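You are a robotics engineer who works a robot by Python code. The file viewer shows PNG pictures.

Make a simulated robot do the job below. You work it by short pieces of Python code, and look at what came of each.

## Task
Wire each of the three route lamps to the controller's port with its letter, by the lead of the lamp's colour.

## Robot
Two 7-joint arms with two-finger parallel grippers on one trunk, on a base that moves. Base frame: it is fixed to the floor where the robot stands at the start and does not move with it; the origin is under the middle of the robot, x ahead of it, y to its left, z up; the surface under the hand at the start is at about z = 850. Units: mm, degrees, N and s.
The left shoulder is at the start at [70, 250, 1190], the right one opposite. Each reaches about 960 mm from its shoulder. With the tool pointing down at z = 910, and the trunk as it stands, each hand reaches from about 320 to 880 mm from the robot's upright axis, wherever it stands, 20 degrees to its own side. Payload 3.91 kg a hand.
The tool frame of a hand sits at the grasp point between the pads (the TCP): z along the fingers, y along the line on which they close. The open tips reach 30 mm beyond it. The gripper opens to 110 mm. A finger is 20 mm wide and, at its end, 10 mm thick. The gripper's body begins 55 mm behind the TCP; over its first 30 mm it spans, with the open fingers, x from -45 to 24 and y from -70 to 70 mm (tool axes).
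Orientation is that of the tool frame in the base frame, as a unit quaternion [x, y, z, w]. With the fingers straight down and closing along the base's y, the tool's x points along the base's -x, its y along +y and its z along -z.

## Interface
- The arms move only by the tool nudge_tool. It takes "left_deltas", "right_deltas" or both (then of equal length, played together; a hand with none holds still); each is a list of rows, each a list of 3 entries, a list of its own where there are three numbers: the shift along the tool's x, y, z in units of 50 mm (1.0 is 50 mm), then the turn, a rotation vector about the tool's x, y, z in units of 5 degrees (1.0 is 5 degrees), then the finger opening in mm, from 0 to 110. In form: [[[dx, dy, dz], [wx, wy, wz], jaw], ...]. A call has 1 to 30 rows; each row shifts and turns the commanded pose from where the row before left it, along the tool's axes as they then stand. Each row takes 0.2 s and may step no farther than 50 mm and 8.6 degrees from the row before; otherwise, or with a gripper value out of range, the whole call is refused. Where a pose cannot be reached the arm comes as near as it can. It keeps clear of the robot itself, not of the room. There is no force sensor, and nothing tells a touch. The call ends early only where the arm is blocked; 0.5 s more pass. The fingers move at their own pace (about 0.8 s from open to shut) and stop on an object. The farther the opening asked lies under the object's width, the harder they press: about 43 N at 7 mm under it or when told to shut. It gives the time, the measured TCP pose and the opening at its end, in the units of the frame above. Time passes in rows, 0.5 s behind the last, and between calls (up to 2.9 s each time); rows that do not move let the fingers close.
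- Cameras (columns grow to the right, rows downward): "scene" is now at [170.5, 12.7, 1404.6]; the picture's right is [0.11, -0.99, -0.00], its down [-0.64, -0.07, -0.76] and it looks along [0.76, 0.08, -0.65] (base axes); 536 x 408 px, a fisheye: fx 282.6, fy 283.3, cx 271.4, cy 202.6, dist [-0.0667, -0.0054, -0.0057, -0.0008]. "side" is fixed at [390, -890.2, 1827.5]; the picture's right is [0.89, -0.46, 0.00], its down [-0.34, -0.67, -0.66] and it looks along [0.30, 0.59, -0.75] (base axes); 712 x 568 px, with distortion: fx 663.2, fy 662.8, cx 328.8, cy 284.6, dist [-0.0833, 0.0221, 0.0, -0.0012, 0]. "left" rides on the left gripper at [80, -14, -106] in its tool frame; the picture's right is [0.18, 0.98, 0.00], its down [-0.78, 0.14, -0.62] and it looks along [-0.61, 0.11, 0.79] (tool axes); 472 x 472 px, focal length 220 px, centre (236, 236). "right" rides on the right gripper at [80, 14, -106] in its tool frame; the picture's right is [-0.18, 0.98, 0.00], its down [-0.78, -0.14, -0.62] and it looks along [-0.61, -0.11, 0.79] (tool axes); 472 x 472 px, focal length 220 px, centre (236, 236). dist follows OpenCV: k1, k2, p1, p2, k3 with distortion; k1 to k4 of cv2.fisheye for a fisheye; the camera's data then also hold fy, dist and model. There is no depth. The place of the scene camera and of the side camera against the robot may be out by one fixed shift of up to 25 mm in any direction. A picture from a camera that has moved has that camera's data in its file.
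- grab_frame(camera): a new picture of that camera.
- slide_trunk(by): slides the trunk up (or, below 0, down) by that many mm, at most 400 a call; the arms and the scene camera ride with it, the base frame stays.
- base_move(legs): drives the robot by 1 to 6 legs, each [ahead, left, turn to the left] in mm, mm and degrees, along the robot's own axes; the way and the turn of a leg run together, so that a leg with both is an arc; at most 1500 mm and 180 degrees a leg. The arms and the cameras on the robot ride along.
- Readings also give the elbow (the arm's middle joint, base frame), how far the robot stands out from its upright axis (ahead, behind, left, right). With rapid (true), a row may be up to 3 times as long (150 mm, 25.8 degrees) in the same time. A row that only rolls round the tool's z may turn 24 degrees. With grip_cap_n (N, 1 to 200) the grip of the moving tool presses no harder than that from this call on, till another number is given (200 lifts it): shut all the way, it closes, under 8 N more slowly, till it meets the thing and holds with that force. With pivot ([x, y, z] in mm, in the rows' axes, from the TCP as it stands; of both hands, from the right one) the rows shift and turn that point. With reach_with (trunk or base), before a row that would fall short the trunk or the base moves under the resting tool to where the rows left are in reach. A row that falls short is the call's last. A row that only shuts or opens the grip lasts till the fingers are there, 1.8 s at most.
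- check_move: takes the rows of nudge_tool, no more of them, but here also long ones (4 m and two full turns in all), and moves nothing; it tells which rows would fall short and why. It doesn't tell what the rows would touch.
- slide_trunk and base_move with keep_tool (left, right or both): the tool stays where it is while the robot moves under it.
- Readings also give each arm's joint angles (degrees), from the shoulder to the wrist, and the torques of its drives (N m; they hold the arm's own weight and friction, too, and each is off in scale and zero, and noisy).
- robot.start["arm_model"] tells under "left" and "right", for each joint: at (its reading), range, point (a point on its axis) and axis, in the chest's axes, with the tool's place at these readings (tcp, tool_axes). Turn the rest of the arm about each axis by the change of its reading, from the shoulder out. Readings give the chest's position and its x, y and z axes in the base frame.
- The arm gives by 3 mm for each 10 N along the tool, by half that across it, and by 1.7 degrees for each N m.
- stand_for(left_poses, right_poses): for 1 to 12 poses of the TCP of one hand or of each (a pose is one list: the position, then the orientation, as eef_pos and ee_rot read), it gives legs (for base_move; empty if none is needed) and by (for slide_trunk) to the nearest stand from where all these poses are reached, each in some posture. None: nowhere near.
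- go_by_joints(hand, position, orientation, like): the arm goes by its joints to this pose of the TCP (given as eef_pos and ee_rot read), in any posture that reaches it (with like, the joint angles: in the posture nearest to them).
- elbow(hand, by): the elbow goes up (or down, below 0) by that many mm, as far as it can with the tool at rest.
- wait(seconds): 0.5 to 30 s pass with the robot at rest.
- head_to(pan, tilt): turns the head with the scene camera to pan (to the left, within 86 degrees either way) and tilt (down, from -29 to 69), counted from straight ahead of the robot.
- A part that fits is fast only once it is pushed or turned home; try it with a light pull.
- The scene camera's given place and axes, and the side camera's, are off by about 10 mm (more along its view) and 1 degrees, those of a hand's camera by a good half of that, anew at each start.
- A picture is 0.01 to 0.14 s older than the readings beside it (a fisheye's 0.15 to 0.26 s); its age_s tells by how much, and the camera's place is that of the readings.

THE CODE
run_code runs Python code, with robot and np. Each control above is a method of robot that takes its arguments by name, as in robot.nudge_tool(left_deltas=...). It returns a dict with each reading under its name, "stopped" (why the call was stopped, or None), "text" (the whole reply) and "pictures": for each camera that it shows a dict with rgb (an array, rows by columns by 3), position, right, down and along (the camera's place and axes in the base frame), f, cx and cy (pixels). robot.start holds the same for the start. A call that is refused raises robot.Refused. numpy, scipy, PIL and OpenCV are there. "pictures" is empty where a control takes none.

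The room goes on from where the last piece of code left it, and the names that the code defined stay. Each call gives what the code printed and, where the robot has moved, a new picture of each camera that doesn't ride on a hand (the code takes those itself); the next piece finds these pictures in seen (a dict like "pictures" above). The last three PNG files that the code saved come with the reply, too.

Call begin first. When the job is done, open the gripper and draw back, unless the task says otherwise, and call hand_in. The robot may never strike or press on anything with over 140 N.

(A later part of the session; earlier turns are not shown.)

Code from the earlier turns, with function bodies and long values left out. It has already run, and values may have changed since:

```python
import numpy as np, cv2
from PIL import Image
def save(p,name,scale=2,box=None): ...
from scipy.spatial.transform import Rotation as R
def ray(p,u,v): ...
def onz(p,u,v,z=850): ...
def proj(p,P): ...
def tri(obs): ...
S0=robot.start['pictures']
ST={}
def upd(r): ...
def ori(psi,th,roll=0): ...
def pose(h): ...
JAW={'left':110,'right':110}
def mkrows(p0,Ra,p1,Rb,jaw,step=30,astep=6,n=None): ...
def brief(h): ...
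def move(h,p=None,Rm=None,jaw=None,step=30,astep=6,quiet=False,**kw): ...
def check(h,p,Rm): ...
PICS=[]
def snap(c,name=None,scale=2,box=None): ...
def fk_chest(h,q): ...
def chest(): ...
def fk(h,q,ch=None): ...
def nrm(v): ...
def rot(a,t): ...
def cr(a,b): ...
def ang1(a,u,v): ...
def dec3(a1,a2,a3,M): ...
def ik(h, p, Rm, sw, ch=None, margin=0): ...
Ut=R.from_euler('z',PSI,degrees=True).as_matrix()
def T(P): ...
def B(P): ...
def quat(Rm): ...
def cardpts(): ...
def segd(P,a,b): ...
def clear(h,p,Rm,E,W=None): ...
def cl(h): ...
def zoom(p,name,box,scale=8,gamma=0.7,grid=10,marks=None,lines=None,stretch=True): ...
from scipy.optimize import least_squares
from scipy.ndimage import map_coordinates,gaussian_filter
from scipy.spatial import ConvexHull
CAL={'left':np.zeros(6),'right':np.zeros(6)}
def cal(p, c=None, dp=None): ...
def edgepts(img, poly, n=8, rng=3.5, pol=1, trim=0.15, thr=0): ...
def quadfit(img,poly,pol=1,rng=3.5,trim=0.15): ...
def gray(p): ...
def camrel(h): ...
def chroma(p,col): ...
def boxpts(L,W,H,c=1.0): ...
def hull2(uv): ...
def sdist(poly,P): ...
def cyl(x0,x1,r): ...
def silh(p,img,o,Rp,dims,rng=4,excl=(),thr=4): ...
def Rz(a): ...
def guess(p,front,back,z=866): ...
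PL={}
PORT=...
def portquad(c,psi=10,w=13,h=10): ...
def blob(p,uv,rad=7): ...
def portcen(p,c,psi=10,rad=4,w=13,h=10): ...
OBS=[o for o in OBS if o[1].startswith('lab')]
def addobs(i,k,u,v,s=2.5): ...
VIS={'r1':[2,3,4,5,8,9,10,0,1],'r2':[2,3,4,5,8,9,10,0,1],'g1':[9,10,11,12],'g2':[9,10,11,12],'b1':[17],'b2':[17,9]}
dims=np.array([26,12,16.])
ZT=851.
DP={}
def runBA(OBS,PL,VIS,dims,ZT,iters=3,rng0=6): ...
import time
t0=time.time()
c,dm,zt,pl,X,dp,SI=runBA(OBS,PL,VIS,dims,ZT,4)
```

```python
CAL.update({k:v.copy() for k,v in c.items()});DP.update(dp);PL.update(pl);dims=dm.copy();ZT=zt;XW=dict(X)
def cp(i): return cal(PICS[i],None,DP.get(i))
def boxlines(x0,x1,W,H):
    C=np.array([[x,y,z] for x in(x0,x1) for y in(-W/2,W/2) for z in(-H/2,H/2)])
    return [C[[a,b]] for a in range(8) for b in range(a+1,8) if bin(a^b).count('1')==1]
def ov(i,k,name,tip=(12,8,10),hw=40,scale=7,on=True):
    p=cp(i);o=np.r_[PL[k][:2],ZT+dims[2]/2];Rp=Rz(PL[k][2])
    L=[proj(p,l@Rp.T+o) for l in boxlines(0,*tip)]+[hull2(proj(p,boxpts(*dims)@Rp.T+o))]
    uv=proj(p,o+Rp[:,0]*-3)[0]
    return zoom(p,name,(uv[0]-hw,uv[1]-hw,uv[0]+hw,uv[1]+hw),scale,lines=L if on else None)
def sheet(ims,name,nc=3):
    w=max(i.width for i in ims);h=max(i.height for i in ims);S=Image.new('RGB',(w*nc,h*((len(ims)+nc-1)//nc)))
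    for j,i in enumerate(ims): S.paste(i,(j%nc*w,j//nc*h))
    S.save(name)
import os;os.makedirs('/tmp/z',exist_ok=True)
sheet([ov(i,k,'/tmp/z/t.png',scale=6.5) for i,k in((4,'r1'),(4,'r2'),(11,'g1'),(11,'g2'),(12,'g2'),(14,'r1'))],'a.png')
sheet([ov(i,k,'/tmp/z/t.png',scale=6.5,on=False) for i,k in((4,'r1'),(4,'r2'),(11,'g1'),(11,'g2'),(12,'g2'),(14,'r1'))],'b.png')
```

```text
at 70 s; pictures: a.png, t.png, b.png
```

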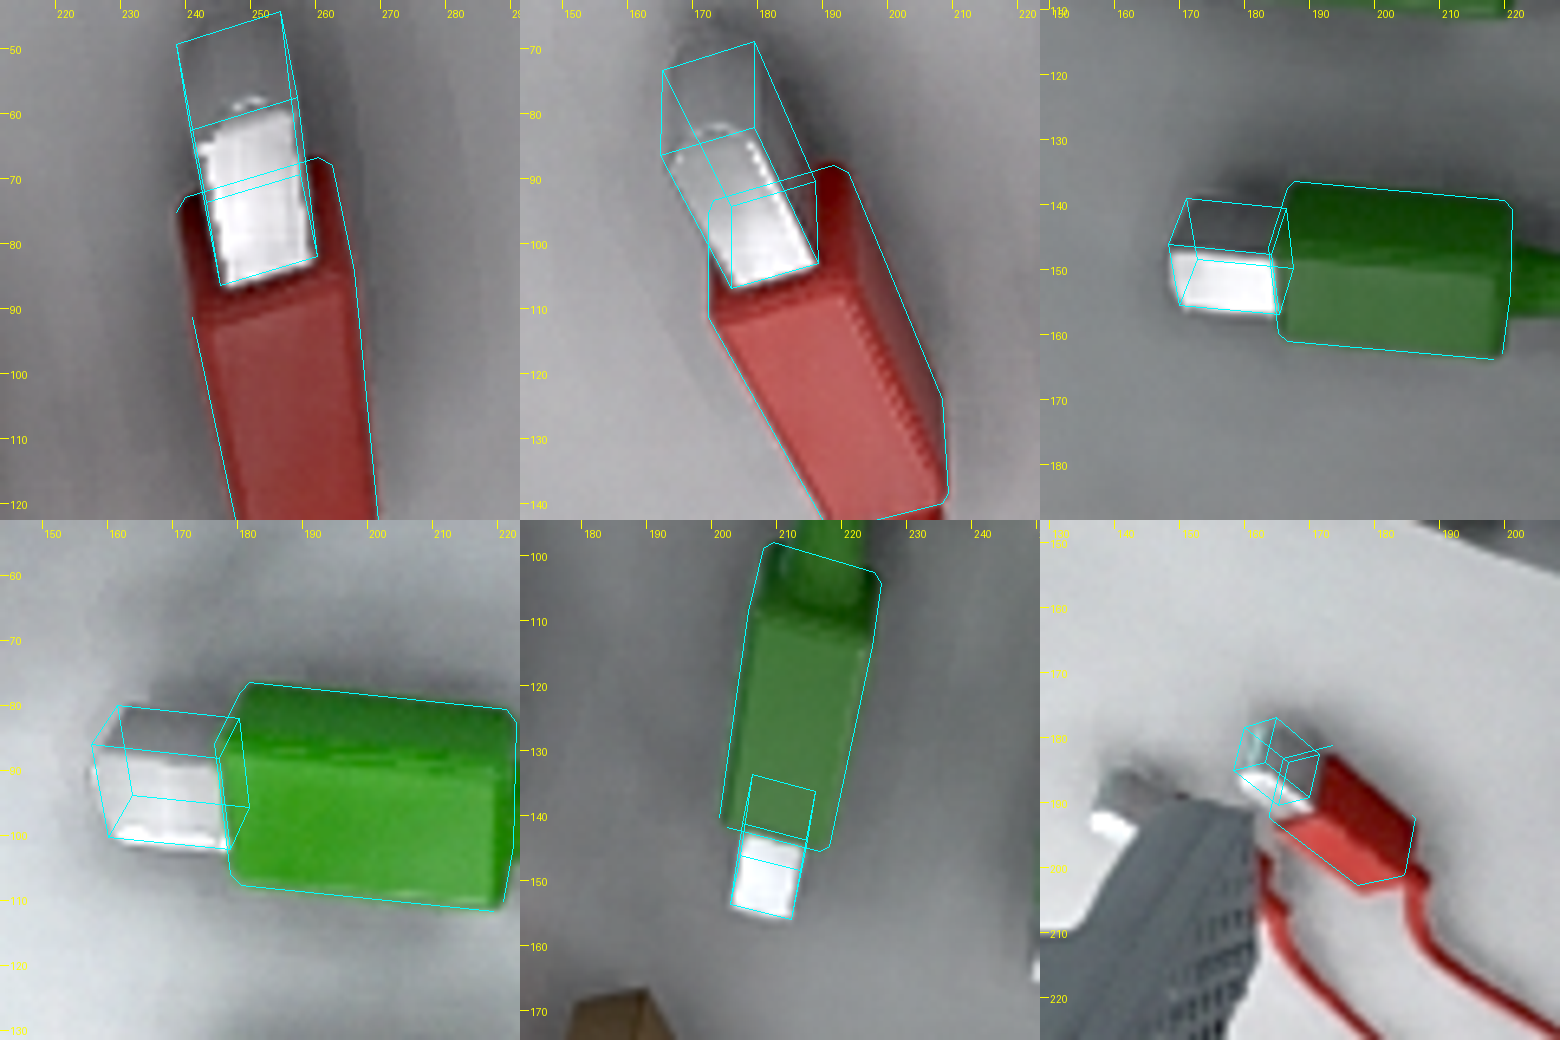

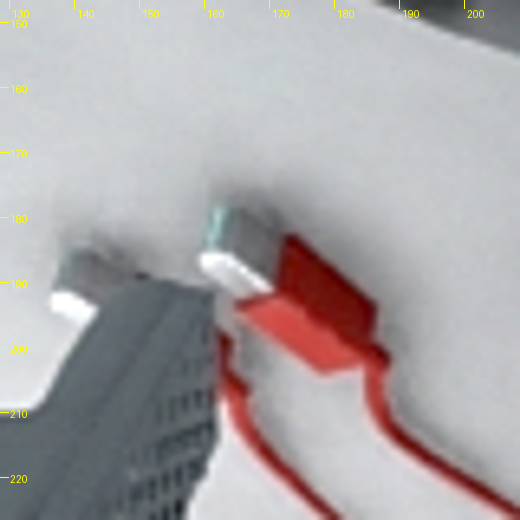

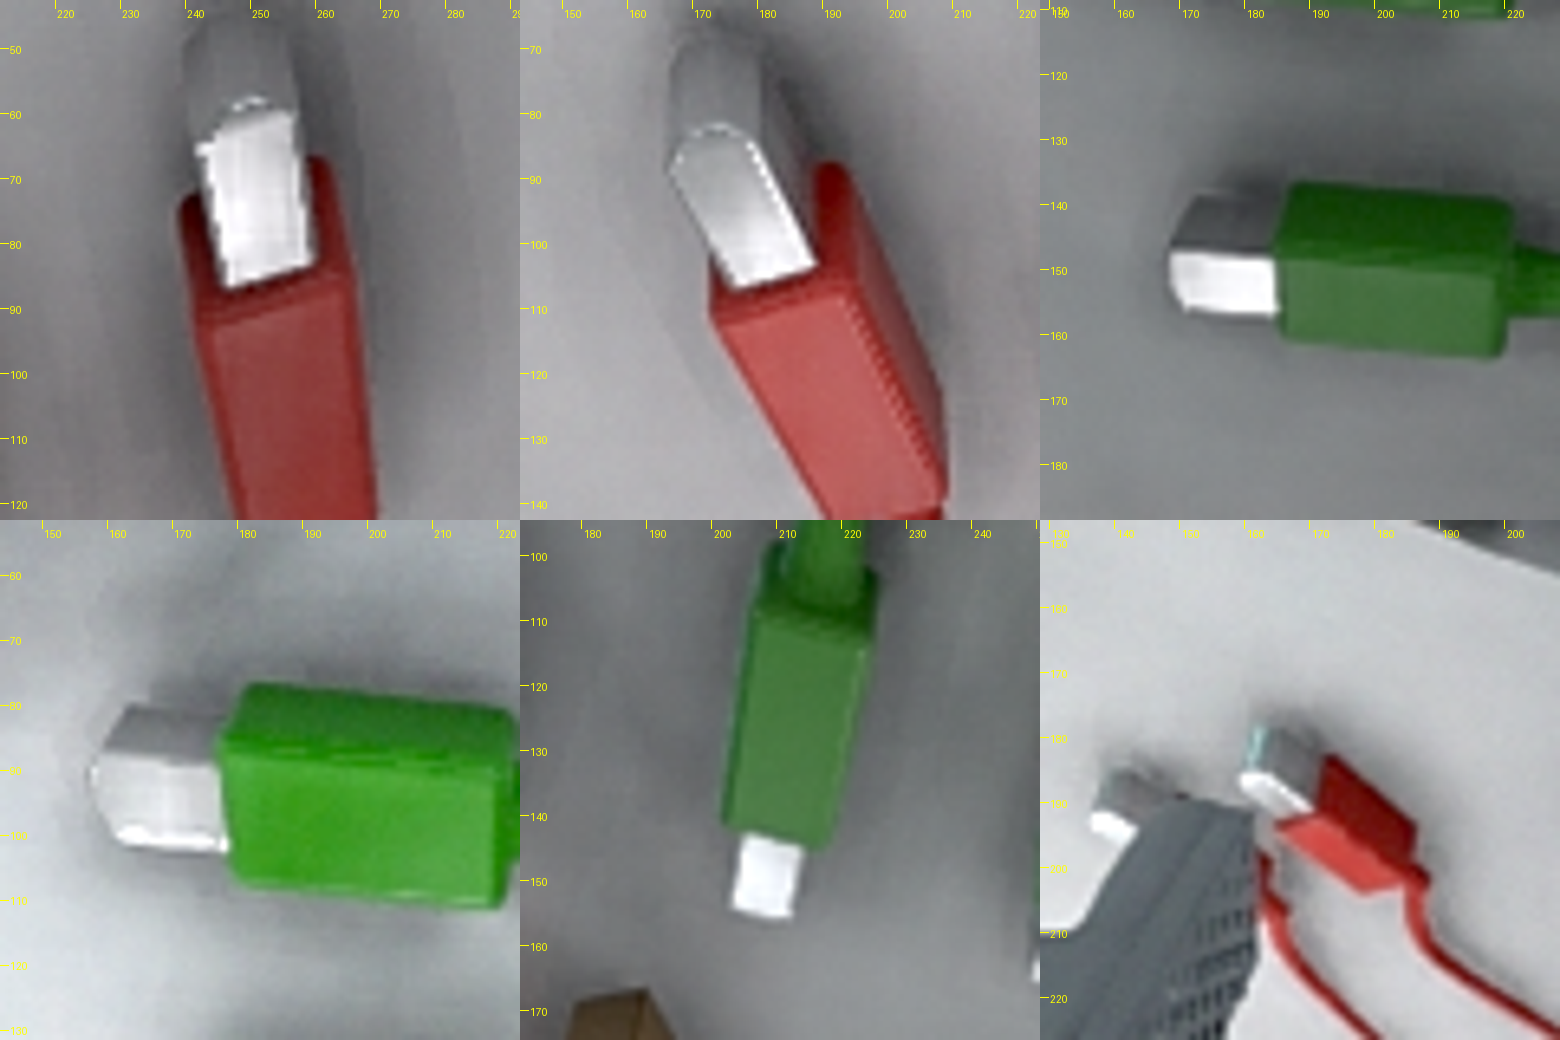

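```python
def onplane(p,u,v,P0,n):
    o,d=ray(p,u,v);return o+d*((P0-o)@n)/(d@n)
for i,k in((7,'B'),(6,'B'),(6,'A'),(8,'B'),(8,'A'),(5,'B')):
    p=cp(i);q=quadfit(gray(p),proj(p,portquad(XW[k])),pol=-1,rng=2,trim=0.25)
    Q=T([onplane(p,*a,XW[k],Ut[:,0]) for a in q]);print(i,k,'w',(Q[0,1]-Q[1,1]+Q[3,1]-Q[2,1])/2,'h',(Q[0,2]-Q[3,2]+Q[1,2]-Q[2,2])/2)
for k in PORT: PORT[k]=XW[k].copy()
def ch_at(ub,vb,hd,z):
    Rb=Rz(hd);return B([ub,vb,0])+Rb@np.array([4.6,0,0])+[0,0,z],Rb
def tcp_for(k,th,back):
    Rm=ori(10,th);g=PORT[k]-Ut[:,0]*back+[0,0,2];return g-Rm[:,2]*24,Rm
import itertools
for k in PORT:
  for h in('left','right'):
    for th in(20,):
      best=[]
      p,Rm=tcp_for(k,th,36)
      for ub,dv,hd,z in itertools.product((40,),range(-500,501,100),(-50,-20,10,40,70),(1300,1400,1490)):
        ch=ch_at(ub,T(PORT[k])[1]+dv,hd,z)
        for sw in(40,55):
            s=[x for x in ik(h,p,Rm,sw,ch,4) if x[0][5]<0 and x[0][0]>0 and x[0][3]>20]
            if s:
                c_=clear(h,p,Rm,s[0][1],s[0][2]);best.append((c_['fore'],dv,hd,z,sw,s[0][0].round(),c_))
      best.sort(key=lambda x:-x[0]);print(k,h,th,best[0])
      b10=[b for b in best if b[2]==10];print('      hd10',b10[0][:6] if b10 else None)
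```

```text
7 B w 13.246207375575693 h 9.30455684682181
6 B w 13.413916642652026 h 9.408262751677057
6 A w 13.553432554383477 h 9.360013130379855
8 B w 13.468890119722289 h 9.36225619260938
8 A w 13.39674421745633 h 9.393632438352768
5 B w 13.31383420937729 h 9.270760674712164
B left 20 (73, -100, -50, 1300, 40, array([ 27., 109., -82., 117.,  45., -35., 104.]), {'fore': 73, 'wrist': 71, 'elb': 313, 'cam': 91, 'body': 139})
      hd10 (73, 0, 10, 1300, 55, array([  92.,    3., -129.,   71.,   83.,  -47.,   76.]))
B right 20 (62, -100, 70, 1490, 40, array([  74.,   62., -138.,   90.,   41.,  -37.,  129.]), {'fore': 62, 'wrist': 71, 'elb': 247, 'cam': 105, 'body': 139})
      hd10 (41, 500, 10, 1490, 40, array([  69.,   35., -133.,   42.,  129.,  -22.,   -5.]))
A left 20 (53, 200, -50, 1400, 55, array([  83.,   60., -131.,   93.,   55.,  -50.,  116.]), {'fore': 53, 'wrist': 52, 'elb': 296, 'cam': 79, 'body': 137})
      hd10 (34, 0, 10, 1300, 55, array([  92.,    3., -129.,   71.,   83.,  -47.,   76.]))
A right 20 (51, -200, 70, 1400, 55, array([  83.,   60., -131.,   93.,   55.,  -50.,  116.]), {'fore': 51, 'wrist': 53, 'elb': 193, 'cam': 80, 'body': 137})
      hd10 (17, 300, 10, 1490, 40, array([  77.,   22., -142.,   58.,   87.,  -20.,   54.]))
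C left 20 (50, 200, -50, 1400, 55, array([  83.,   60., -131.,   93.,   55.,  -50.,  116.]), {'fore': 50, 'wrist': 50, 'elb': 253, 'cam': 77, 'body': 135})
      hd10 (17, 0, 10, 1300, 40, array([  98.,   -3., -142.,   71.,   95.,  -38.,   77.]))
C right 20 (49, -200, 70, 1400, 55, array([  83.,   60., -131.,   93.,   55.,  -50.,  116.]), {'fore': 49, 'wrist': 50, 'elb': 192, 'cam': 78, 'body': 135})
      hd10 (14, 0, 10, 1300, 40, array([  98.,   -3., -142.,   71.,   95.,  -38.,   77.]))
lC left 20 (45, 200, -50, 1400, 55, array([  83.,   60., -131.,   93.,   55.,  -50.,  116.]), {'fore': 45, 'wrist': 46, 'elb': 201, 'cam': 73, 'body': 131})
      hd10 (13, 0, 10, 1300, 40, array([  98.,   -3., -142.,   71.,   95.,  -38.,   77.]))
lC right 20 (44, -200, 70, 1400, 55, array([  83.,   60., -131.,   93.,   55.,  -50.,  116.]), {'fore': 44, 'wrist': 46, 'elb': 192, 'cam': 74, 'body': 131})
      hd10 (10, 0, 10, 1300, 40, array([  98.,   -3., -142.,   71.,   95.,  -38.,   77.]))
lA left 20 (40, 100, -50, 1400, 55, array([  79.,   74., -129.,  102.,   46.,  -49.,  115.]), {'fore': 40, 'wrist': 40, 'elb': 195, 'cam': 68, 'body': 126})
      hd10 (10, 0, 10, 1300, 40, array([  98.,   -3., -142.,   71.,   95.,  -38.,   77.]))
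lA right 20 (39, -200, 70, 1400, 55, array([  83.,   60., -131.,   94.,   55.,  -50.,  116.]), {'fore': 39, 'wrist': 40, 'elb': 230, 'cam': 69, 'body': 126})
      hd10 (7, 300, 10, 1490, 40, array([  77.,   23., -142.,   59.,   87.,  -20.,   55.]))
lB left 20 (37, 200, -50, 1400, 55, array([  83.,   60., -131.,   93.,   55.,  -50.,  116.]), {'fore': 37, 'wrist': 38, 'elb': 193, 'cam': 68, 'body': 126})
      hd10 (6, 0, 10, 1300, 40, array([  98.,   -3., -142.,   71.,   95.,  -38.,   77.]))
lB right 20 (39, -400, 70, 1300, 55, array([  94.,   38., -132.,   75.,   81.,  -56.,  105.]), {'fore': 39, 'wrist': 38, 'elb': 298, 'cam': 66, 'body': 126})
      hd10 (27, -100, 10, 1300, 55, array([  89.,  -10., -129.,   57.,   90.,  -50.,   74.]))
at 70 s; pictures: none, as the robot has not moved
```

```python
def nominal(h):
    s=1 if h=='right' else -1
    p=[q for q in PICS if q['cam']==h]
    Rc=R.from_matrix([q['tR'].T@np.stack([q['right'],q['down'],q['along']],1) for q in p]).mean().as_matrix()
    return np.array([80,14*s,-106.]),Rc
NOM={h:nominal(h) for h in CAL}
def toolcam(h,c=None):
    c=CAL[h] if c is None else c
    pos,Rc=NOM[h];Rc=R.from_rotvec(np.radians(c[3:])).as_matrix()@Rc
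    return dict(position=pos+c[:3],right=Rc[:,0],down=Rc[:,1],along=Rc[:,2],f=220.2,cx=236.,cy=236.)
ims=[]
for h,i in(('right',4),('left',14)):
    tc=toolcam(h);print(NOM[h][1].T.round(4))
    for s in(-1,1):
        L=[proj(tc,[[10,55*s,-30],[10,55*s,30],[-10,55*s,30],[-10,55*s,-30]]),proj(tc,[[10,55*s,30],[10,65*s,30],[10,65*s,10]])]
        uv=L[0][1];ims.append(zoom(PICS[i],'/tmp/z/t.png',(uv[0]-35,uv[1]-15,uv[0]+35,uv[1]+55),10,lines=L))
os.remove('/tmp/z/t.png')
sheet(ims,'a.png',2)
upd(robot.head_to(pan=85,tilt=35));a=snap('scene')
upd(robot.head_to(pan=-85,tilt=35));b=snap('scene')
Image.fromarray(np.hstack([a['rgb'],b['rgb']])).resize((1608,612),Image.LANCZOS).save('b.png')
upd(robot.head_to(pan=0,tilt=69));snap('scene','c.png',2)
```

```text
[[-0.18  0.98 -0.  ]
 [-0.78 -0.14 -0.62]
 [-0.61 -0.11  0.79]]
[[ 0.18  0.98 -0.  ]
 [-0.78  0.14 -0.62]
 [-0.61  0.11  0.79]]
pic 18 scene
pic 19 scene
pic 20 scene
at 77 s; pictures: scene, side, a.png, b.png, c.png
```

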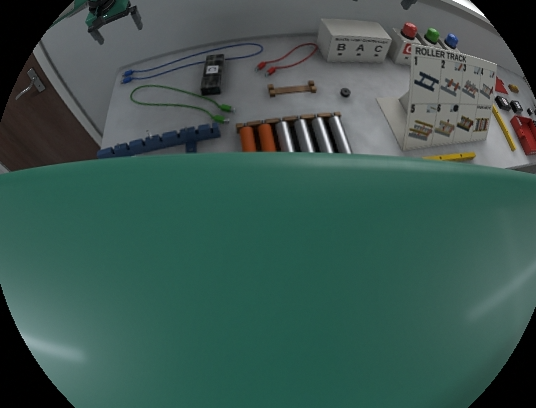

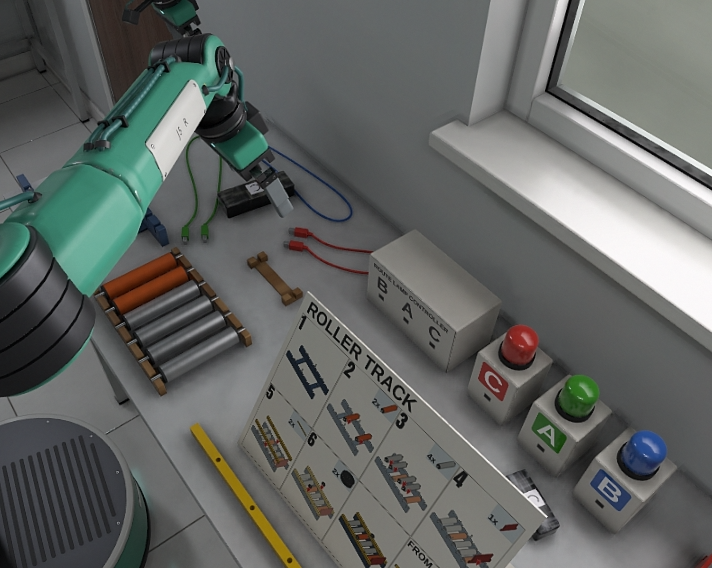

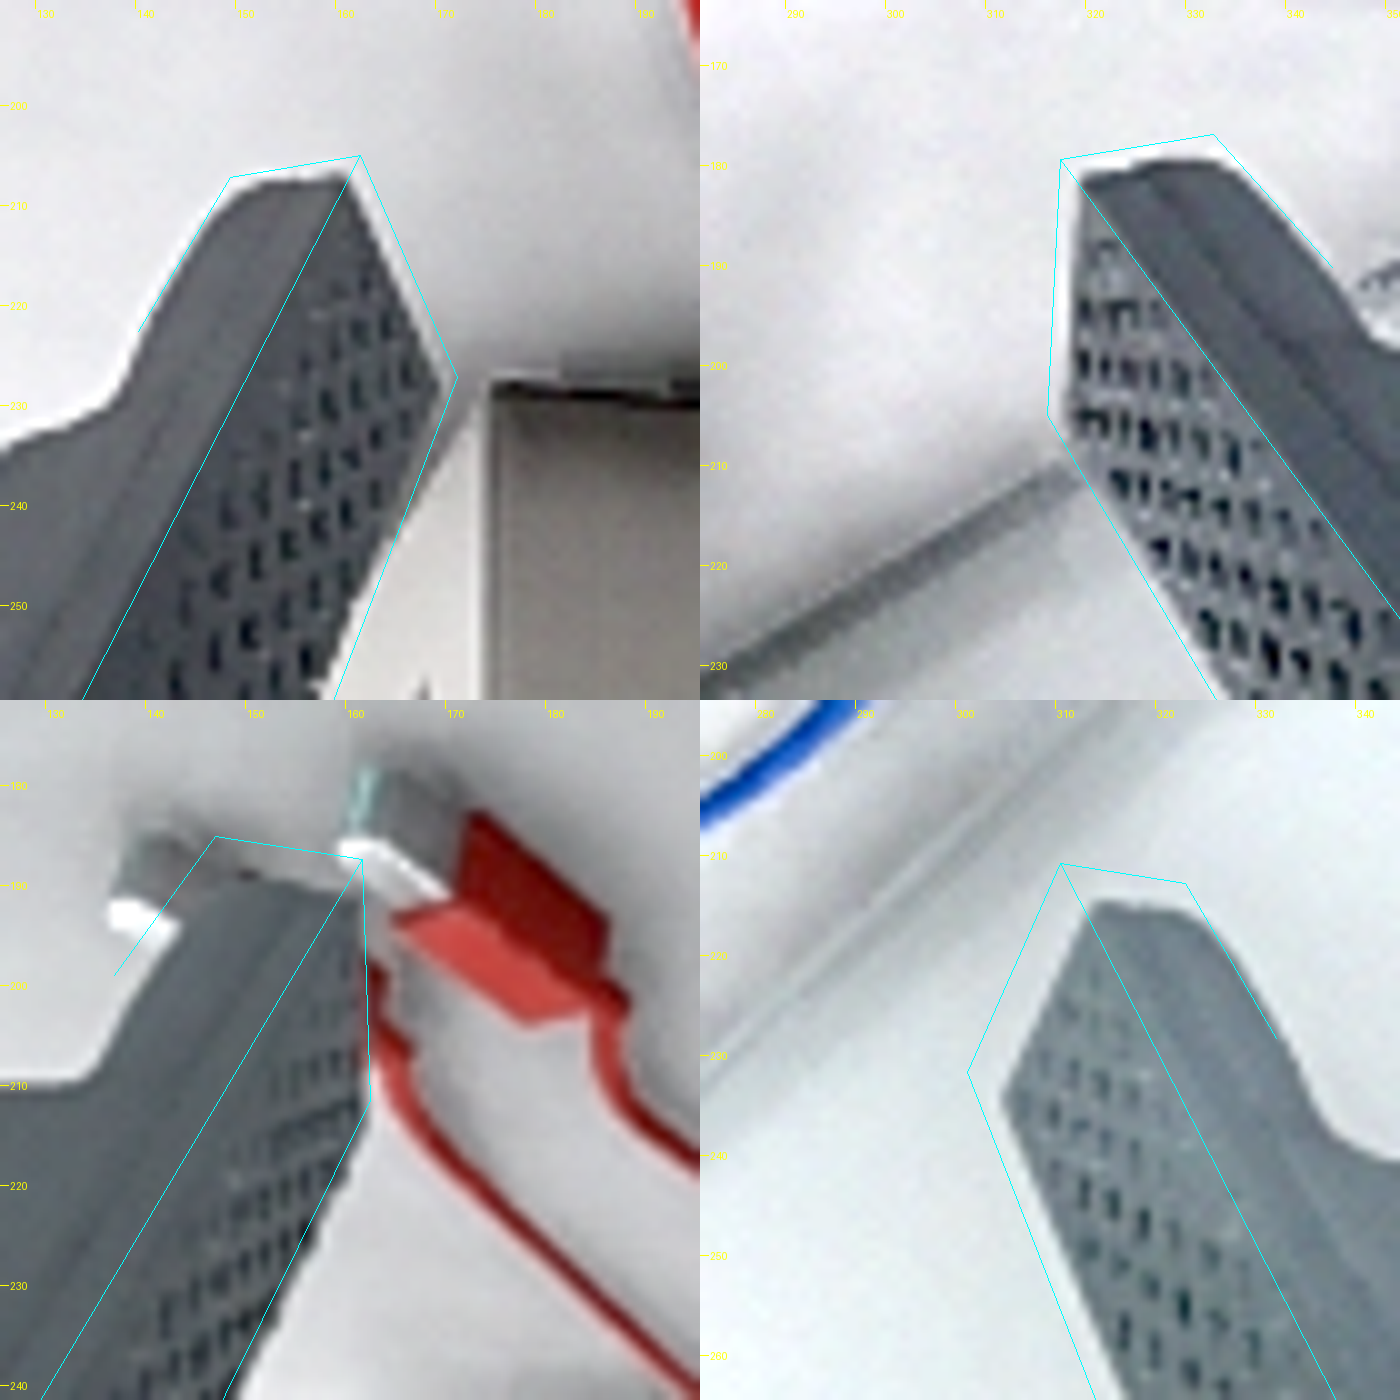

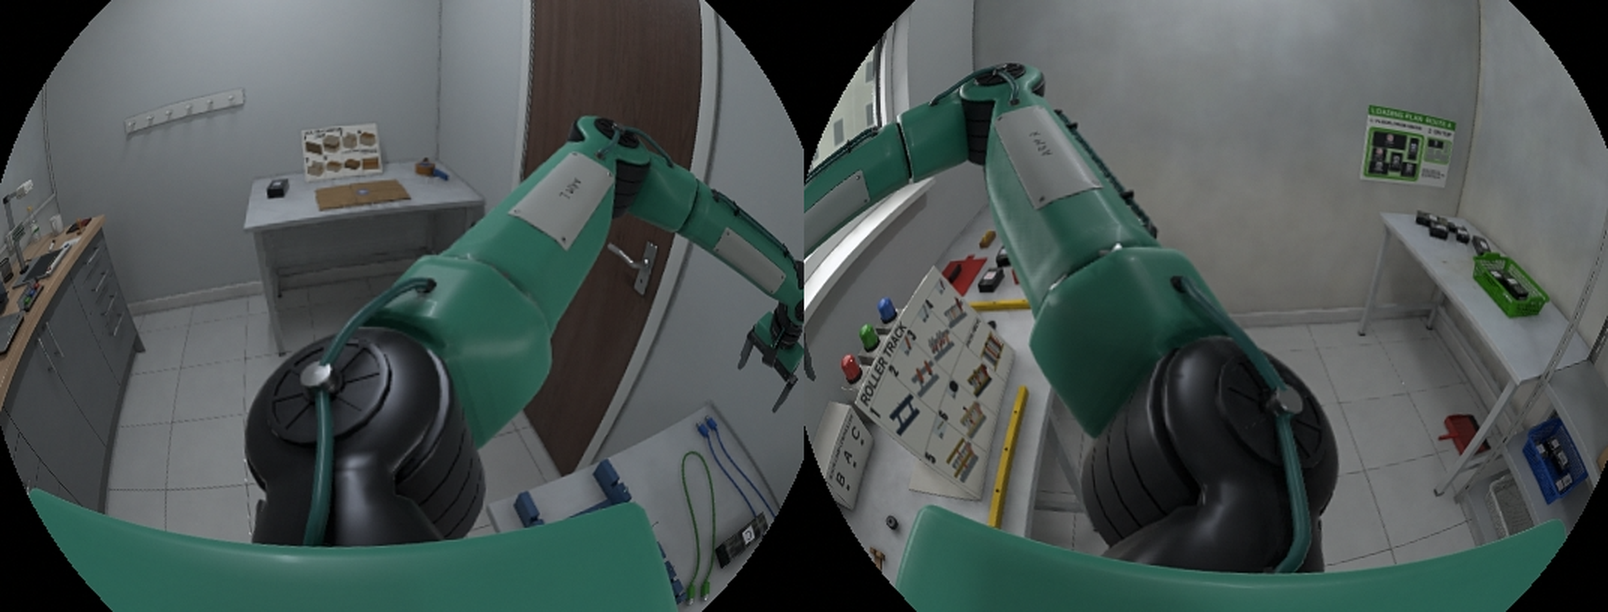

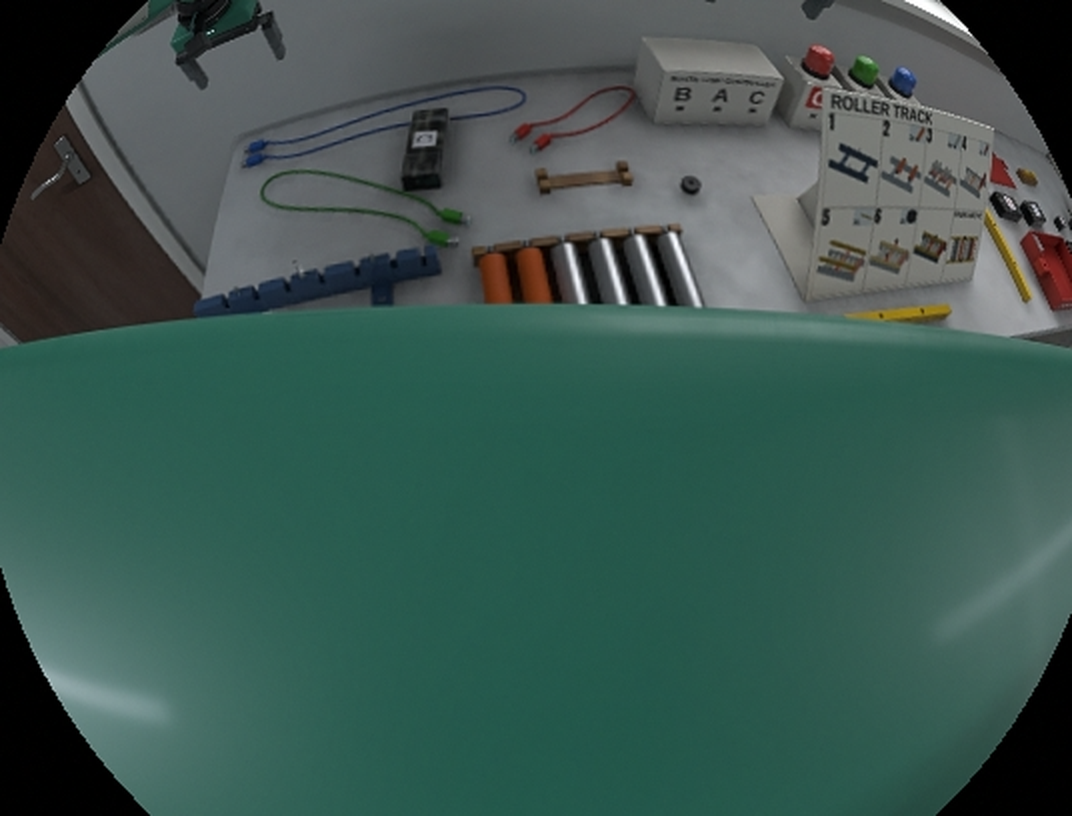

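```python
FING={'right':[([10,-55.1,30],(160.3,206.7)),([-10,-55.1,30],(170.2,228.3)),([10,55.1,30],(319.3,180.9)),([-10,55.1,30],(318.2,205.2))],
'left':[([10,-55,30],(161.5,190.6)),([-10,-55,30],(162.3,213.5)),([10,55,30],(313.6,214.6)),([-10,55,30],(304.4,234.3))]}
import inspect
def runBA2(OBS,PL,VIS,dims,ZT,iters=2,ch0=1.0):
    from scipy.sparse import lil_matrix
    names=sorted({o[1] for o in OBS});ids=sorted({o[0] for o in OBS}|{i for v in VIS.values() for i in v});pk=list(VIS)
    X={n:tri([(cp(i),*uv) for i,k,uv in OBS if k==n])[0] for n in names}
    x=np.r_[CAL['left'],CAL['right'],dims,ZT,ch0,np.concatenate([PL[k] for k in pk]),np.concatenate([X[n] for n in names]),np.concatenate([DP.get(i,np.zeros(6)) for i in ids])]
    def unpack(x):
        c={'left':x[:6],'right':x[6:12]};o=17;pl={k:x[o+3*j:o+3*j+3] for j,k in enumerate(pk)};o+=3*len(pk)
        X={k:x[o+3*j:o+3*j+3] for j,k in enumerate(names)};o+=3*len(names);dp={k:x[o+6*j:o+6*j+6] for j,k in enumerate(ids)}
        return c,np.r_[x[12:15],x[16]],x[15],pl,X,dp
    for it in range(iters):
        c,dm,zt,pl,X,dp=unpack(x);SI=[]
        for k in pk:
            for i in VIS[k]:
                p=cal(PICS[i],c[PICS[i]['cam']],dp[i]);e=silh(p,chroma(p,k),np.r_[pl[k][:2],zt+dm[2]/2],Rz(pl[k][2]),dm,rng=2.5)
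                if len(e)>3: SI.append((k,i,e))
        def res(x):
            c,dm,zt,pl,X,dp=unpack(x);cams={i:cal(PICS[i],c[PICS[i]['cam']],dp[i]) for i in ids};r=[]
            for i,k,uv in OBS: r.append((proj(cams[i],X[k])[0]-uv)/(0.2 if k in PORT else 0.45))
            bp=boxpts(*dm)
            for k,i,e in SI: r.append(sdist(hull2(proj(cams[i],bp@Rz(pl[k][2]).T+np.r_[pl[k][:2],zt+dm[2]/2])),e)/0.6)
            for h in c:
                r.append(c[h]/np.array([4,4,4,.5,.5,.5]))
                r.append(((proj(toolcam(h,c[h]),[f[0] for f in FING[h]])-[f[1] for f in FING[h]])/0.5).ravel())
            for i in ids: r.append(dp[i]/np.array([.9,.9,.9,.15,.15,.15]))
            r.append([(X['cBL'][2]-zt)/0.5])
            return np.concatenate(r)
        s=least_squares(res,x,loss='soft_l1',f_scale=2,max_nfev=8,x_scale='jac');x=s.x
        print(it,s.cost,len(s.fun))
    c,dm,zt,pl,X,dp=unpack(x);sd_=np.sqrt(np.diag(np.linalg.inv(s.jac.T@s.jac)))
    print('cal',c,'\nsd',sd_[:17],'\ndims',dm,'zt',zt)
    return c,dm,zt,pl,X,dp,SI
c,dm,zt,pl,X,dp,SI=runBA2(OBS,PL,VIS,dims[:3],ZT,2)
for h in c: print(h,(proj(toolcam(h,c[h]),[f[0] for f in FING[h]])-[f[1] for f in FING[h]]).ravel())
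for k in pl: print(k,pl[k],T(np.r_[pl[k][:2],0]))
for k in X: print(k,X[k],T(X[k]))
CAL.update({k:v.copy() for k,v in c.items()});DP.update(dp);PL.update(pl);dims=dm.copy();ZT=zt;XW=dict(X)
for k in PORT: PORT[k]=XW[k].copy()
print('wall',T(onz(cp(17),545/2.5,495/2.5,ZT)),T(onz(cp(8),700/2.5,543/2.5,ZT)),'left edge',T(onz(cp(17),800/2.5,305/2.5,ZT)))
```

```text
0 97.76986682531509 1013
1 95.40853876714888 994
cal {'left': array([ 6.41, -3.4 , -2.43, -0.21, -0.14,  0.14]), 'right': array([-1.62, -3.51, -0.99, -0.44,  0.28, -0.26])} 
sd [0.59 0.58 0.52 0.16 0.19 0.13 0.47 0.43 0.48 0.11 0.14 0.14 0.43 0.08 0.52 0.7  0.25] 
dims [27.43 13.34 15.65  1.54] zt 850.4378967956474
left [ 0.22 -0.46  0.21  0.95 -0.33 -0.88 -0.89  0.39]
right [ 0.21 -0.39  0.28  0.51  0.03 -0.68 -0.37  1.12]
r1 [785.01  19.23 139.76] [ 776.42 -117.38    0.  ]
r2 [759.36 -10.97 139.41] [ 745.92 -142.67    0.  ]
g1 [ 614.16   88.25 -109.61] [620.16 -19.73   0.  ]
g2 [ 576.9   102.02 -109.92] [585.85   0.29   0.  ]
b1 [827.33 494.39 102.81] [900.61 343.22   0.  ]
b2 [788.79 485.41 102.53] [861.1  341.06   0.  ]
A [ 851.34 -304.7   888.71] [ 785.5  -447.91  888.71]
B [ 839.36 -237.86  889.09] [ 785.3  -380.    889.09]
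C [ 863.24 -371.44  888.4 ] [ 785.62 -515.7   888.4 ]
cBL [ 834.64 -198.14  850.92] [ 787.55 -340.06  850.92]
cTBL [ 936.52 -179.51  968.31] [ 891.12 -339.41  968.31]
cTL [ 834.24 -198.12  967.27] [ 787.16 -339.98  967.27]
cTR [ 872.54 -410.82  966.5 ] [ 787.95 -556.09  966.5 ]
lA [ 905.13 -613.46  889.65] [ 784.85 -761.32  889.65]
lB [ 925.4  -726.37  888.99] [ 785.21 -876.03  888.99]
lC [ 886.09 -501.13  888.22] [ 785.61 -647.39  888.22]
lab0 [738.01 169.95 885.25] [756.31  39.22 885.25]
lab1 [774.51 171.8  885.67] [792.58  34.7  885.67]
lab2 [773.83 136.5  886.02] [785.78   0.05 886.02]
lab3 [739.46 136.07 885.92] [751.85   5.6  885.92]
nut [ 687.46 -233.85  865.84] [ 636.41 -349.68  865.84]
wall [956.35 382.38 850.44] [ 963.12 -211.58  850.44] left edge [806.39 385.78 850.44]
at 77 s; pictures: none, as the robot has not moved
```

```python
upd(robot.head_to(pan=0,tilt=42))
move('left',[560,250,1120],ori(-60,15))
check('left',[500,200,1100],ori(-130,25))
move('left',[500,200,1100],ori(-130,25))
a=snap('left','a.png',2.5,(0,0,472,330))
p=dict(S0['right']);print('front edge',T(onz(p,200,67.5,850)),T(onz(p,100,107.5,850)),T(onz(p,10,152,850)))
```

```text
left t 81.5 p [ 561.8  250.2 1118.3] z [ 0.13 -0.22 -0.97] y [ 0.87  0.5  -0.  ] w 110.0 elb [299.2, 570.6, 1380.3] q [107.7, 56.0, -113.6, 112.0, 97.6, -63.3, -7.2] stop None
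   err [ 1.8  0.2 -1.7] [ 0.08  0.08 -0.07]
every row is in reach
left t 84.4 p [ 499.7  198.9 1102. ] z [-0.27 -0.33 -0.91] y [ 0.77 -0.64  0.  ] w 110.0 elb [329.2, 554.5, 1343.4] q [97.9, 52.2, -105.8, 109.6, 116.2, -72.9, -79.2] stop None
   err [-0.3 -1.1  2. ] [-0.21 -0.07  0.39]
pic 21 left
front edge [ 338.18 -287.14  850.  ] [ 326.95 -489.95  850.  ] [ 327.11 -725.84  850.  ]
at 84 s; pictures: scene, side, a.png
```

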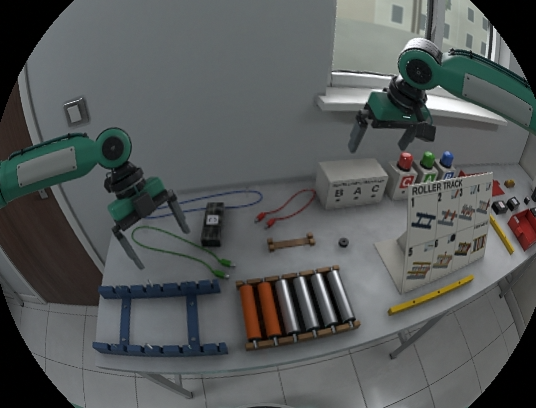

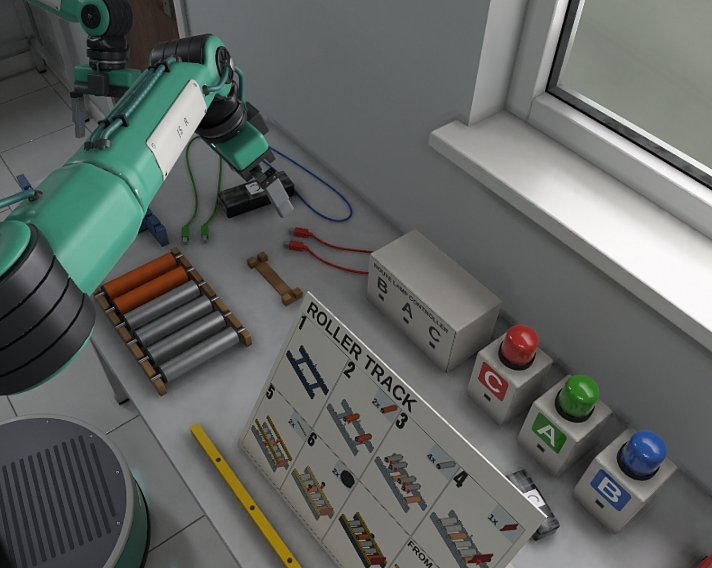

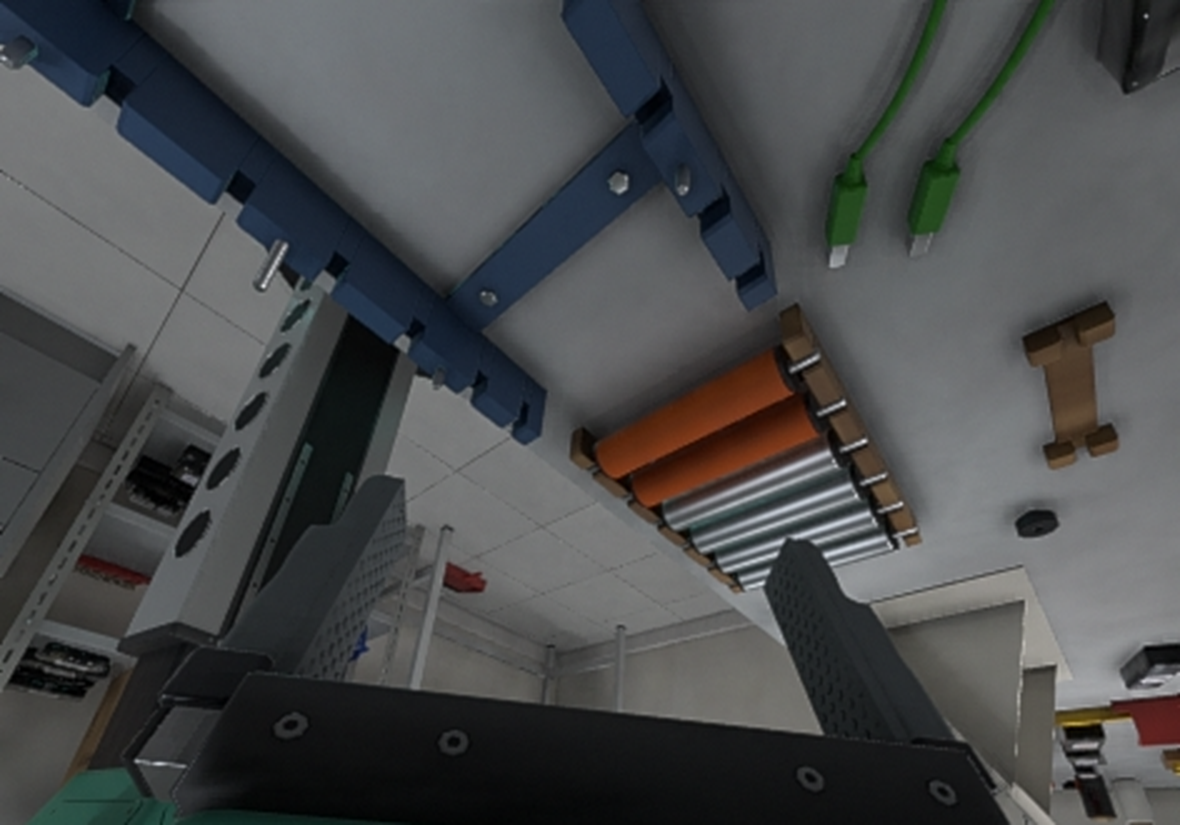

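```python
def Rx(a): return R.from_euler('x',a,degrees=True).as_matrix()
def Ry(a): return R.from_euler('y',a,degrees=True).as_matrix()
THH=10;THI=20
# grasp frames in the plug frame (x to the tip, y narrow, z wide), origin: centre of the body's front face
def graspH(th=THH):
    Rm=ori(180,th);c=np.array([1.5,0,-2.8])  # finger's corner nearest the body
    return c-Rm@np.array([-10,0,30.]),Rm
def graspI(side,th=THI):
    Rm=ori(0,th);g=np.array([-16.5,0,0.])-Rm@np.array([0,0,22.])
    return Rx(90*side)@g,Rx(90*side)@Rm
def bestik(h,p,Rm,ch,sws=(45,55,65,75,90)):
    b=None
    for sw in sws:
        for x in ik(h,p,Rm,sw,ch):
            if x[0][5]<0 and x[0][0]>0:
                sc_=min(x[3],abs(x[0][5])-5,x[0][3]-15)
                if b is None or sc_>b[0]: b=(round(sc_),sw,x[0].round(),x[1].round())
    return b
ch=ch_at(90,-100,10,1300);res=[]
for al,pit,rho,side in itertools.product(range(-180,180,30),(0,-30,30,60),range(-90,91,15),(1,-1)):
    Rp=Rz(al+10)@Ry(pit)@Rx(rho);o=B([620,-100,1030])
    gh,Rh=graspH();gi,Ri=graspI(side)
    if (Rp@Rh)[2,2]>0.05 or (Rp@Ri)[2,2]>0.05: continue
    wh=T(Rp@(gh-190*Rh[:,2]));wi=T(Rp@(gi-190*Ri[:,2]))
    if wh[1]>wi[1]-60: continue
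    a=bestik('right',o+Rp@gh,Rp@Rh,ch,(55,75));b=bestik('left',o+Rp@gi,Rp@Ri,ch,(55,75))
    if a and b: res.append((min(a[0],b[0]),al,pit,rho,side,a[1:3],b[1:3]))
res.sort(key=lambda x:-x[0])
for x in res[:25]: print(x)
for k in('B','C','lC','lA','lB'):
    p,Rm=tcp_for(k,20,34)
    for hd in(10,-10,-30):
        best=[]
        for ub,dv,z in itertools.product((70,110),range(-200,301,50),(1300,1400)):
            vb=T(PORT[k])[1]+dv
            if np.hypot(ub-385,vb+785)<345: continue
            for sw in(45,60):
                s=[x for x in ik('left',p,Rm,sw,ch_at(ub,vb,hd,z),8) if x[0][5]<-15 and x[0][0]>0 and x[0][3]>20]
                if s: best.append((clear('left',p,Rm,s[0][1],s[0][2])['fore'],ub,round(vb),z,sw,s[0][0].round()))
        best.sort(key=lambda x:-x[0]);print(k,hd,best[0],[b for b in best if b[4]==60][:1])
```

```text
(27, -150, 0, 0, 1, (75, array([  98.,   21., -108.,  109.,   83.,  -68.,   60.])), (75, array([  75.,   42., -114.,  102., -134.,  -32.,  111.])))
(27, -120, 0, 0, 1, (75, array([  98.,   24., -108.,  108.,   88.,  -65.,   24.])), (75, array([  75.,   41., -120.,  117.,  -62.,  -46.,   41.])))
(25, -180, 0, -90, 1, (75, array([  75.,   43., -115.,  107., -129.,  -30.,  -76.])), (75, array([  94.,   13., -107.,   82.,  115.,  -83., -116.])))
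(25, 0, 0, 0, -1, (75, array([  96.,   15., -107.,   91.,  106.,  -78., -109.])), (75, array([  75.,   43., -117.,  112.,  -99.,  -30., -106.])))
(24, -30, 0, 90, -1, (75, array([  75.,   43., -116.,  109., -105.,  -29.,   83.])), (75, array([  97.,   24., -109.,  116.,   69.,  -64.,   69.])))
(24, 150, 0, -90, 1, (75, array([  76.,   38., -122.,  120.,  -59.,  -50., -143.])), (75, array([  94.,    8., -106.,   80.,  110.,  -91., -141.])))
(23, -120, 0, -45, 1, (75, array([  91.,   26., -109.,   86.,  141.,  -68.,  -15.])), (75, array([  92.,   39., -115.,  121.,   39.,  -30.,  -16.])))
(23, -120, -30, -15, 1, (75, array([  94.,   11., -107.,   82.,  115.,  -92.,   13.])), (75, array([  75.,   42., -119.,  116.,  -67.,  -39.,   78.])))
(23, -60, 0, 90, -1, (75, array([  76.,   36., -123.,  121.,  -51.,  -61.,   32.])), (75, array([  97.,   29., -110.,  114.,   80.,  -55.,   28.])))
(23, -60, 30, 75, -1, (75, array([  78.,   39., -121.,  121.,  -45.,  -47.,   62.])), (75, array([  96.,   16., -107.,   91.,  112.,  -81.,   16.])))
(22, -120, 0, -15, 1, (75, array([  97.,   26., -108.,  101.,  107.,  -61.,   10.])), (75, array([  82.,   42., -119.,  122.,  -36.,  -36.,   29.])))
(22, -60, 30, 60, -1, (75, array([  84.,   42., -119.,  122.,  -26.,  -29.,   52.])), (75, array([  94.,   18., -108.,   85.,  125.,  -80.,   12.])))
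(22, 0, 0, 45, -1, (75, array([  92.,   34., -111.,   99.,  133.,  -41., -146.])), (75, array([  92.,   38., -115.,  122.,   41.,  -28.,  121.])))
(22, 30, 0, 0, -1, (75, array([  96.,   12., -106.,   89.,  103.,  -82., -136.])), (75, array([  77.,   32., -125.,  122.,  -49.,  -66., -150.])))
(21, -150, 0, -45, 1, (75, array([  92.,   35., -111.,  102.,  132.,  -40.,   14.])), (75, array([  92.,   38., -112.,  107.,  117.,  -26., -113.])))
(21, -120, 0, -30, 1, (75, array([  94.,   26., -109.,   94.,  125.,  -62.,   -4.])), (75, array([  88.,   41., -118.,  123.,   -2.,  -30.,    9.])))
(21, -120, 30, 0, 1, (75, array([  94.,   36., -114.,  120.,   55.,  -36.,   42.])), (75, array([  81.,   41., -120.,  123.,  -41.,  -43.,   -2.])))
(21, -90, 60, 45, 1, (75, array([  80.,   38., -122.,  123.,  -38.,  -49.,   93.])), (75, array([  76.,   39., -121.,  120.,  -60.,  -51.,  -31.])))
(21, -60, -30, 90, -1, (75, array([  79.,   36., -123.,  123.,  -41.,  -60.,   -2.])), (75, array([  91.,   40., -116.,  122.,   34.,  -28.,   56.])))
(21, 150, 60, -60, 1, (75, array([  78.,   26., -126.,  123.,  -34.,  -78.,  142.])), (75, array([  94.,   37., -113.,  115.,   73.,  -26., -144.])))
(20, -180, 60, -45, 1, (75, array([  80.,   37., -122.,  124.,  -37.,  -50.,  135.])), (75, array([  93.,   38., -115.,  121.,   36.,  -28.,  -96.])))
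(20, -150, 30, 15, 1, (75, array([  93.,   19., -114.,  124.,   37.,  -81.,   90.])), (75, array([  76.,   41., -113.,   99., -142.,  -37.,   86.])))
(20, -120, 60, 45, 1, (75, array([  81.,   19., -126.,  124.,  -16.,  -94.,   96.])), (75, array([  76.,   43., -114.,  106., -127.,  -32.,   35.])))
(20, -90, 0, 0, 1, (75, array([  97.,   24., -108.,  104.,   95.,  -64.,  -12.])), (75, array([  78.,   24., -127.,  122.,  -35.,  -91.,   27.])))
(20, -90, 30, 15, 1, (75, array([  94.,   38., -114.,  117.,   65.,  -29.,    5.])), (75, array([  77.,   27., -127.,  122.,  -41.,  -85.,   -6.])))
B 10 (77, 70, -330, 1300, 60, array([  90.,   -0., -125.,   71.,   79.,  -52.,   81.])) [(77, 70, -330, 1300, 60, array([  90.,   -0., -125.,   71.,   79.,  -52.,   81.]))]
B -10 (77, 70, -530, 1300, 60, array([  97.,   53., -134.,  104.,   59.,  -48.,   87.])) [(77, 70, -530, 1300, 60, array([  97.,   53., -134.,  104.,   59.,  -48.,   87.]))]
B -30 (77, 70, -530, 1400, 60, array([  54.,   80., -101.,  105.,   40.,  -45.,   93.])) [(77, 70, -530, 1400, 60, array([  54.,   80., -101.,  105.,   40.,  -45.,   93.]))]
C 10 (36, 110, -516, 1300, 45, array([  99.,    1., -138.,   85.,   80.,  -42.,   93.])) [(34, 110, -516, 1400, 60, array([  82.,    4., -130.,   74.,   66.,  -46.,   91.]))]
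C -10 (51, 110, -466, 1300, 60, array([  94.,   27., -129.,   98.,   64.,  -56.,  105.])) [(51, 110, -466, 1300, 60, array([  94.,   27., -129.,   98.,   64.,  -56.,  105.]))]
C -30 (56, 110, -466, 1300, 60, array([  98.,   55., -137.,  114.,   54.,  -58.,  114.])) [(56, 110, -466, 1300, 60, array([  98.,   55., -137.,  114.,   54.,  -58.,  114.]))]
lC 10 (28, 110, -547, 1300, 45, array([  96.,  -11., -136.,   73.,   89.,  -45.,   90.])) [(26, 110, -547, 1300, 60, array([  90.,   -5., -125.,   73.,   78.,  -54.,   88.]))]
lC -10 (46, 110, -547, 1300, 60, array([  93.,   20., -128.,   93.,   68.,  -56.,  105.])) [(46, 110, -547, 1300, 60, array([  93.,   20., -128.,   93.,   68.,  -56.,  105.]))]
lC -30 (51, 110, -547, 1300, 60, array([  97.,   48., -134.,  109.,   58.,  -59.,  116.])) [(51, 110, -547, 1300, 60, array([  97.,   48., -134.,  109.,   58.,  -59.,  116.]))]
lA 10 (9, 70, -961, 1400, 60, array([  82.,   27., -127.,   79.,   64.,  -40.,   73.])) [(9, 70, -961, 1400, 60, array([  82.,   27., -127.,   79.,   64.,  -40.,   73.]))]
lA -10 (39, 110, -561, 1300, 60, array([  91.,    7., -125.,   79.,   75.,  -57.,  101.])) [(39, 110, -561, 1300, 60, array([  91.,    7., -125.,   79.,   75.,  -57.,  101.]))]
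lA -30 (46, 110, -561, 1300, 60, array([  94.,   35., -129.,   98.,   66.,  -59.,  115.])) [(46, 110, -561, 1300, 60, array([  94.,   35., -129.,   98.,   66.,  -59.,  115.]))]
lB 10 (16, 110, -1026, 1400, 60, array([  83.,   23., -129.,   85.,   58.,  -43.,   86.])) [(16, 110, -1026, 1400, 60, array([  83.,   23., -129.,   85.,   58.,  -43.,   86.]))]
lB -10 (28, 70, -926, 1400, 60, array([  82.,   37., -128.,   90.,   54.,  -47.,   97.])) [(28, 70, -926, 1400, 60, array([  82.,   37., -128.,   90.,   54.,  -47.,   97.]))]
lB -30 (41, 110, -576, 1300, 60, array([  92.,   22., -126.,   82.,   75.,  -60.,  110.])) [(41, 110, -576, 1300, 60, array([  92.,   22., -126.,   82.,   75.,  -60.,  110.]))]
at 84 s; pictures: none, as the robot has not moved
```

```python
EST={}
def reset_est(h):
    p,Rm=pose(h);EST[h]=[p,Rm,0.8**2]
def fuse(h,p,Rm=None,var=0.8**2):
    e=EST[h];d=p-e[0]
    if np.linalg.norm(d)>4.5: print('   est jump',h,d);e[0]=p.copy();e[2]=var
    else: k=e[2]/(e[2]+var);e[0]=e[0]+k*d;e[2]*=1-k
    if Rm is not None:
        w=R.from_matrix(Rm@e[1].T).as_rotvec();e[1]=R.from_rotvec(w*(1 if np.linalg.norm(w)>0.02 else 0.35)).as_matrix()@e[1]
def est(h): return EST[h][0].copy(),EST[h][1].copy()
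def mv(h,p=None,Rm=None,jaw=None,step=30,astep=6,quiet=False,pivot=None,hold=0,**kw):
    p0,Ra=est(h)
    p=p0 if p is None else np.array(p,float); Rm=Ra if Rm is None else Rm
    if jaw is not None: JAW[h]=jaw
    rows=mkrows(p0,Ra,p,Rm,JAW[h],step,astep)+[[[0,0,0],[0,0,0],float(JAW[h])]]*hold
    for i in range(0,len(rows),30):
        r=upd(robot.nudge_tool(**{h+'_deltas':rows[i:i+30]},**kw))
        if r['stopped']: print('STOPPED',r['stopped']);break
        if len(rows)>30 and i==0:
            n=len(rows)-hold
            if np.linalg.norm(pose(h)[0]-(p0+(p-p0)*min(1,30/n)))>8: print('SHORT');break
    EST[h]=[p.copy(),Rm.copy(),EST[h][2]+0.2**2+(0.004*np.linalg.norm(p-p0))**2]
    p1,R1=pose(h);e=p1-p;ea=np.degrees(R.from_matrix(R1@Rm.T).as_rotvec());fuse(h,p1,R1)
    bad=np.linalg.norm(e)>6 or np.linalg.norm(ea)>2 or r['stopped']
    if not quiet or bad:
        print(h,'t',ST['clock'],'T',T(p1).round(1),'err',e.round(1),ea.round(1),'w',ST[h+'_width'],'q',np.round(ST[h+'_joint angles']).astype(int),'clr',list(clear(h,p1,R1,ST[h+'_elbow']).values()))
    if bad: print(r['text'][:300]);raise RuntimeError('move fell short')
    return r
def chk(h,p,Rm):
    p0,Ra=est(h);rows=mkrows(p0,Ra,np.array(p,float),Rm,JAW[h],step=45,astep=8)
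    t=robot.check_move(**{h+'_deltas':rows[:30]})['text'];print('check',h,t);return t.startswith('every row is in reach')
def shot(h,name=None,scale=2.5,box=(0,0,472,300)):
    # picture with the camera placed by the tracked tool pose
    p=robot.grab_frame(camera=h)['pictures'][h];p['cam']=h
    Rc=np.stack([p['right'],p['down'],p['along']],1);Rt=R.from_matrix(Rc@NOM[h][1].T).as_matrix()
    fuse(h,p['position']-Rt@NOM[h][0],Rt)
    p['tp'],p['tR']=est(h);p['raw']=p['position'].copy();p['w']=ST[h+'_width'];p['base']=ST['robot x, y, heading']
    p['position']=p['tp']+p['tR']@NOM[h][0];Rc=p['tR']@NOM[h][1];p['right'],p['down'],p['along']=Rc.T
    p['id']=len(PICS);PICS.append(p);print('pic',p['id'],h)
    if name: save(p,name,scale,box)
    return cal(p)
def goto_base(u,v,hd,**kw):
    x,y,h0=ST['robot x, y, heading'];d=Rz(h0).T@(B([u,v,0])-[x,y,0]);legs=[]
    if np.linalg.norm(d)>3: legs.append([float(d[0]),float(d[1]),0.])
    if abs(hd-h0)>0.5: legs.append([0.,0.,float(hd-h0)])
    r=upd(robot.base_move(legs=legs,**kw));x,y,h1=ST['robot x, y, heading']
    print('base',T([x,y,0])[:2],h1,'stopped',r['stopped'],'chest z',ST['chest position'][2])
    for h in('left','right'): reset_est(h)
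    return r
for h in('left','right'): reset_est(h)
mv('left',[480,280,1150],ori(-60,20))
goto_base(80,-60,10)
def plugpose(k): return np.r_[PL[k][:2],ZT+dims[2]/2],Rz(PL[k][2])
o,Rp=plugpose('r2');gh,Rh=graspH();pg=o+Rp@gh;Rg=Rp@Rh
print(pg,bestik('right',pg,Rg,chest()))
chk('right',pg+[0,0,110],Rg)
```

```text
left t 87.2 T [ 520.8  192.5 1150. ] err [-0.5  0.   0. ] [-0.   0.2 -0.1] w 110.0 q [ 110   71 -110  126   97  -66   -7] clr [684, 634, 1010, 720, 572]
base [ 82.32 -58.89] 10.4 stopped None chest z 1310.4
[746.79  -0.2  883.27] (38, 90, array([ 71.,  16., -97.,  72.,  67., -77., 113.]), array([ 580., -302., 1184.]))
check right every row is in reach
at 90 s; pictures: scene, side
```

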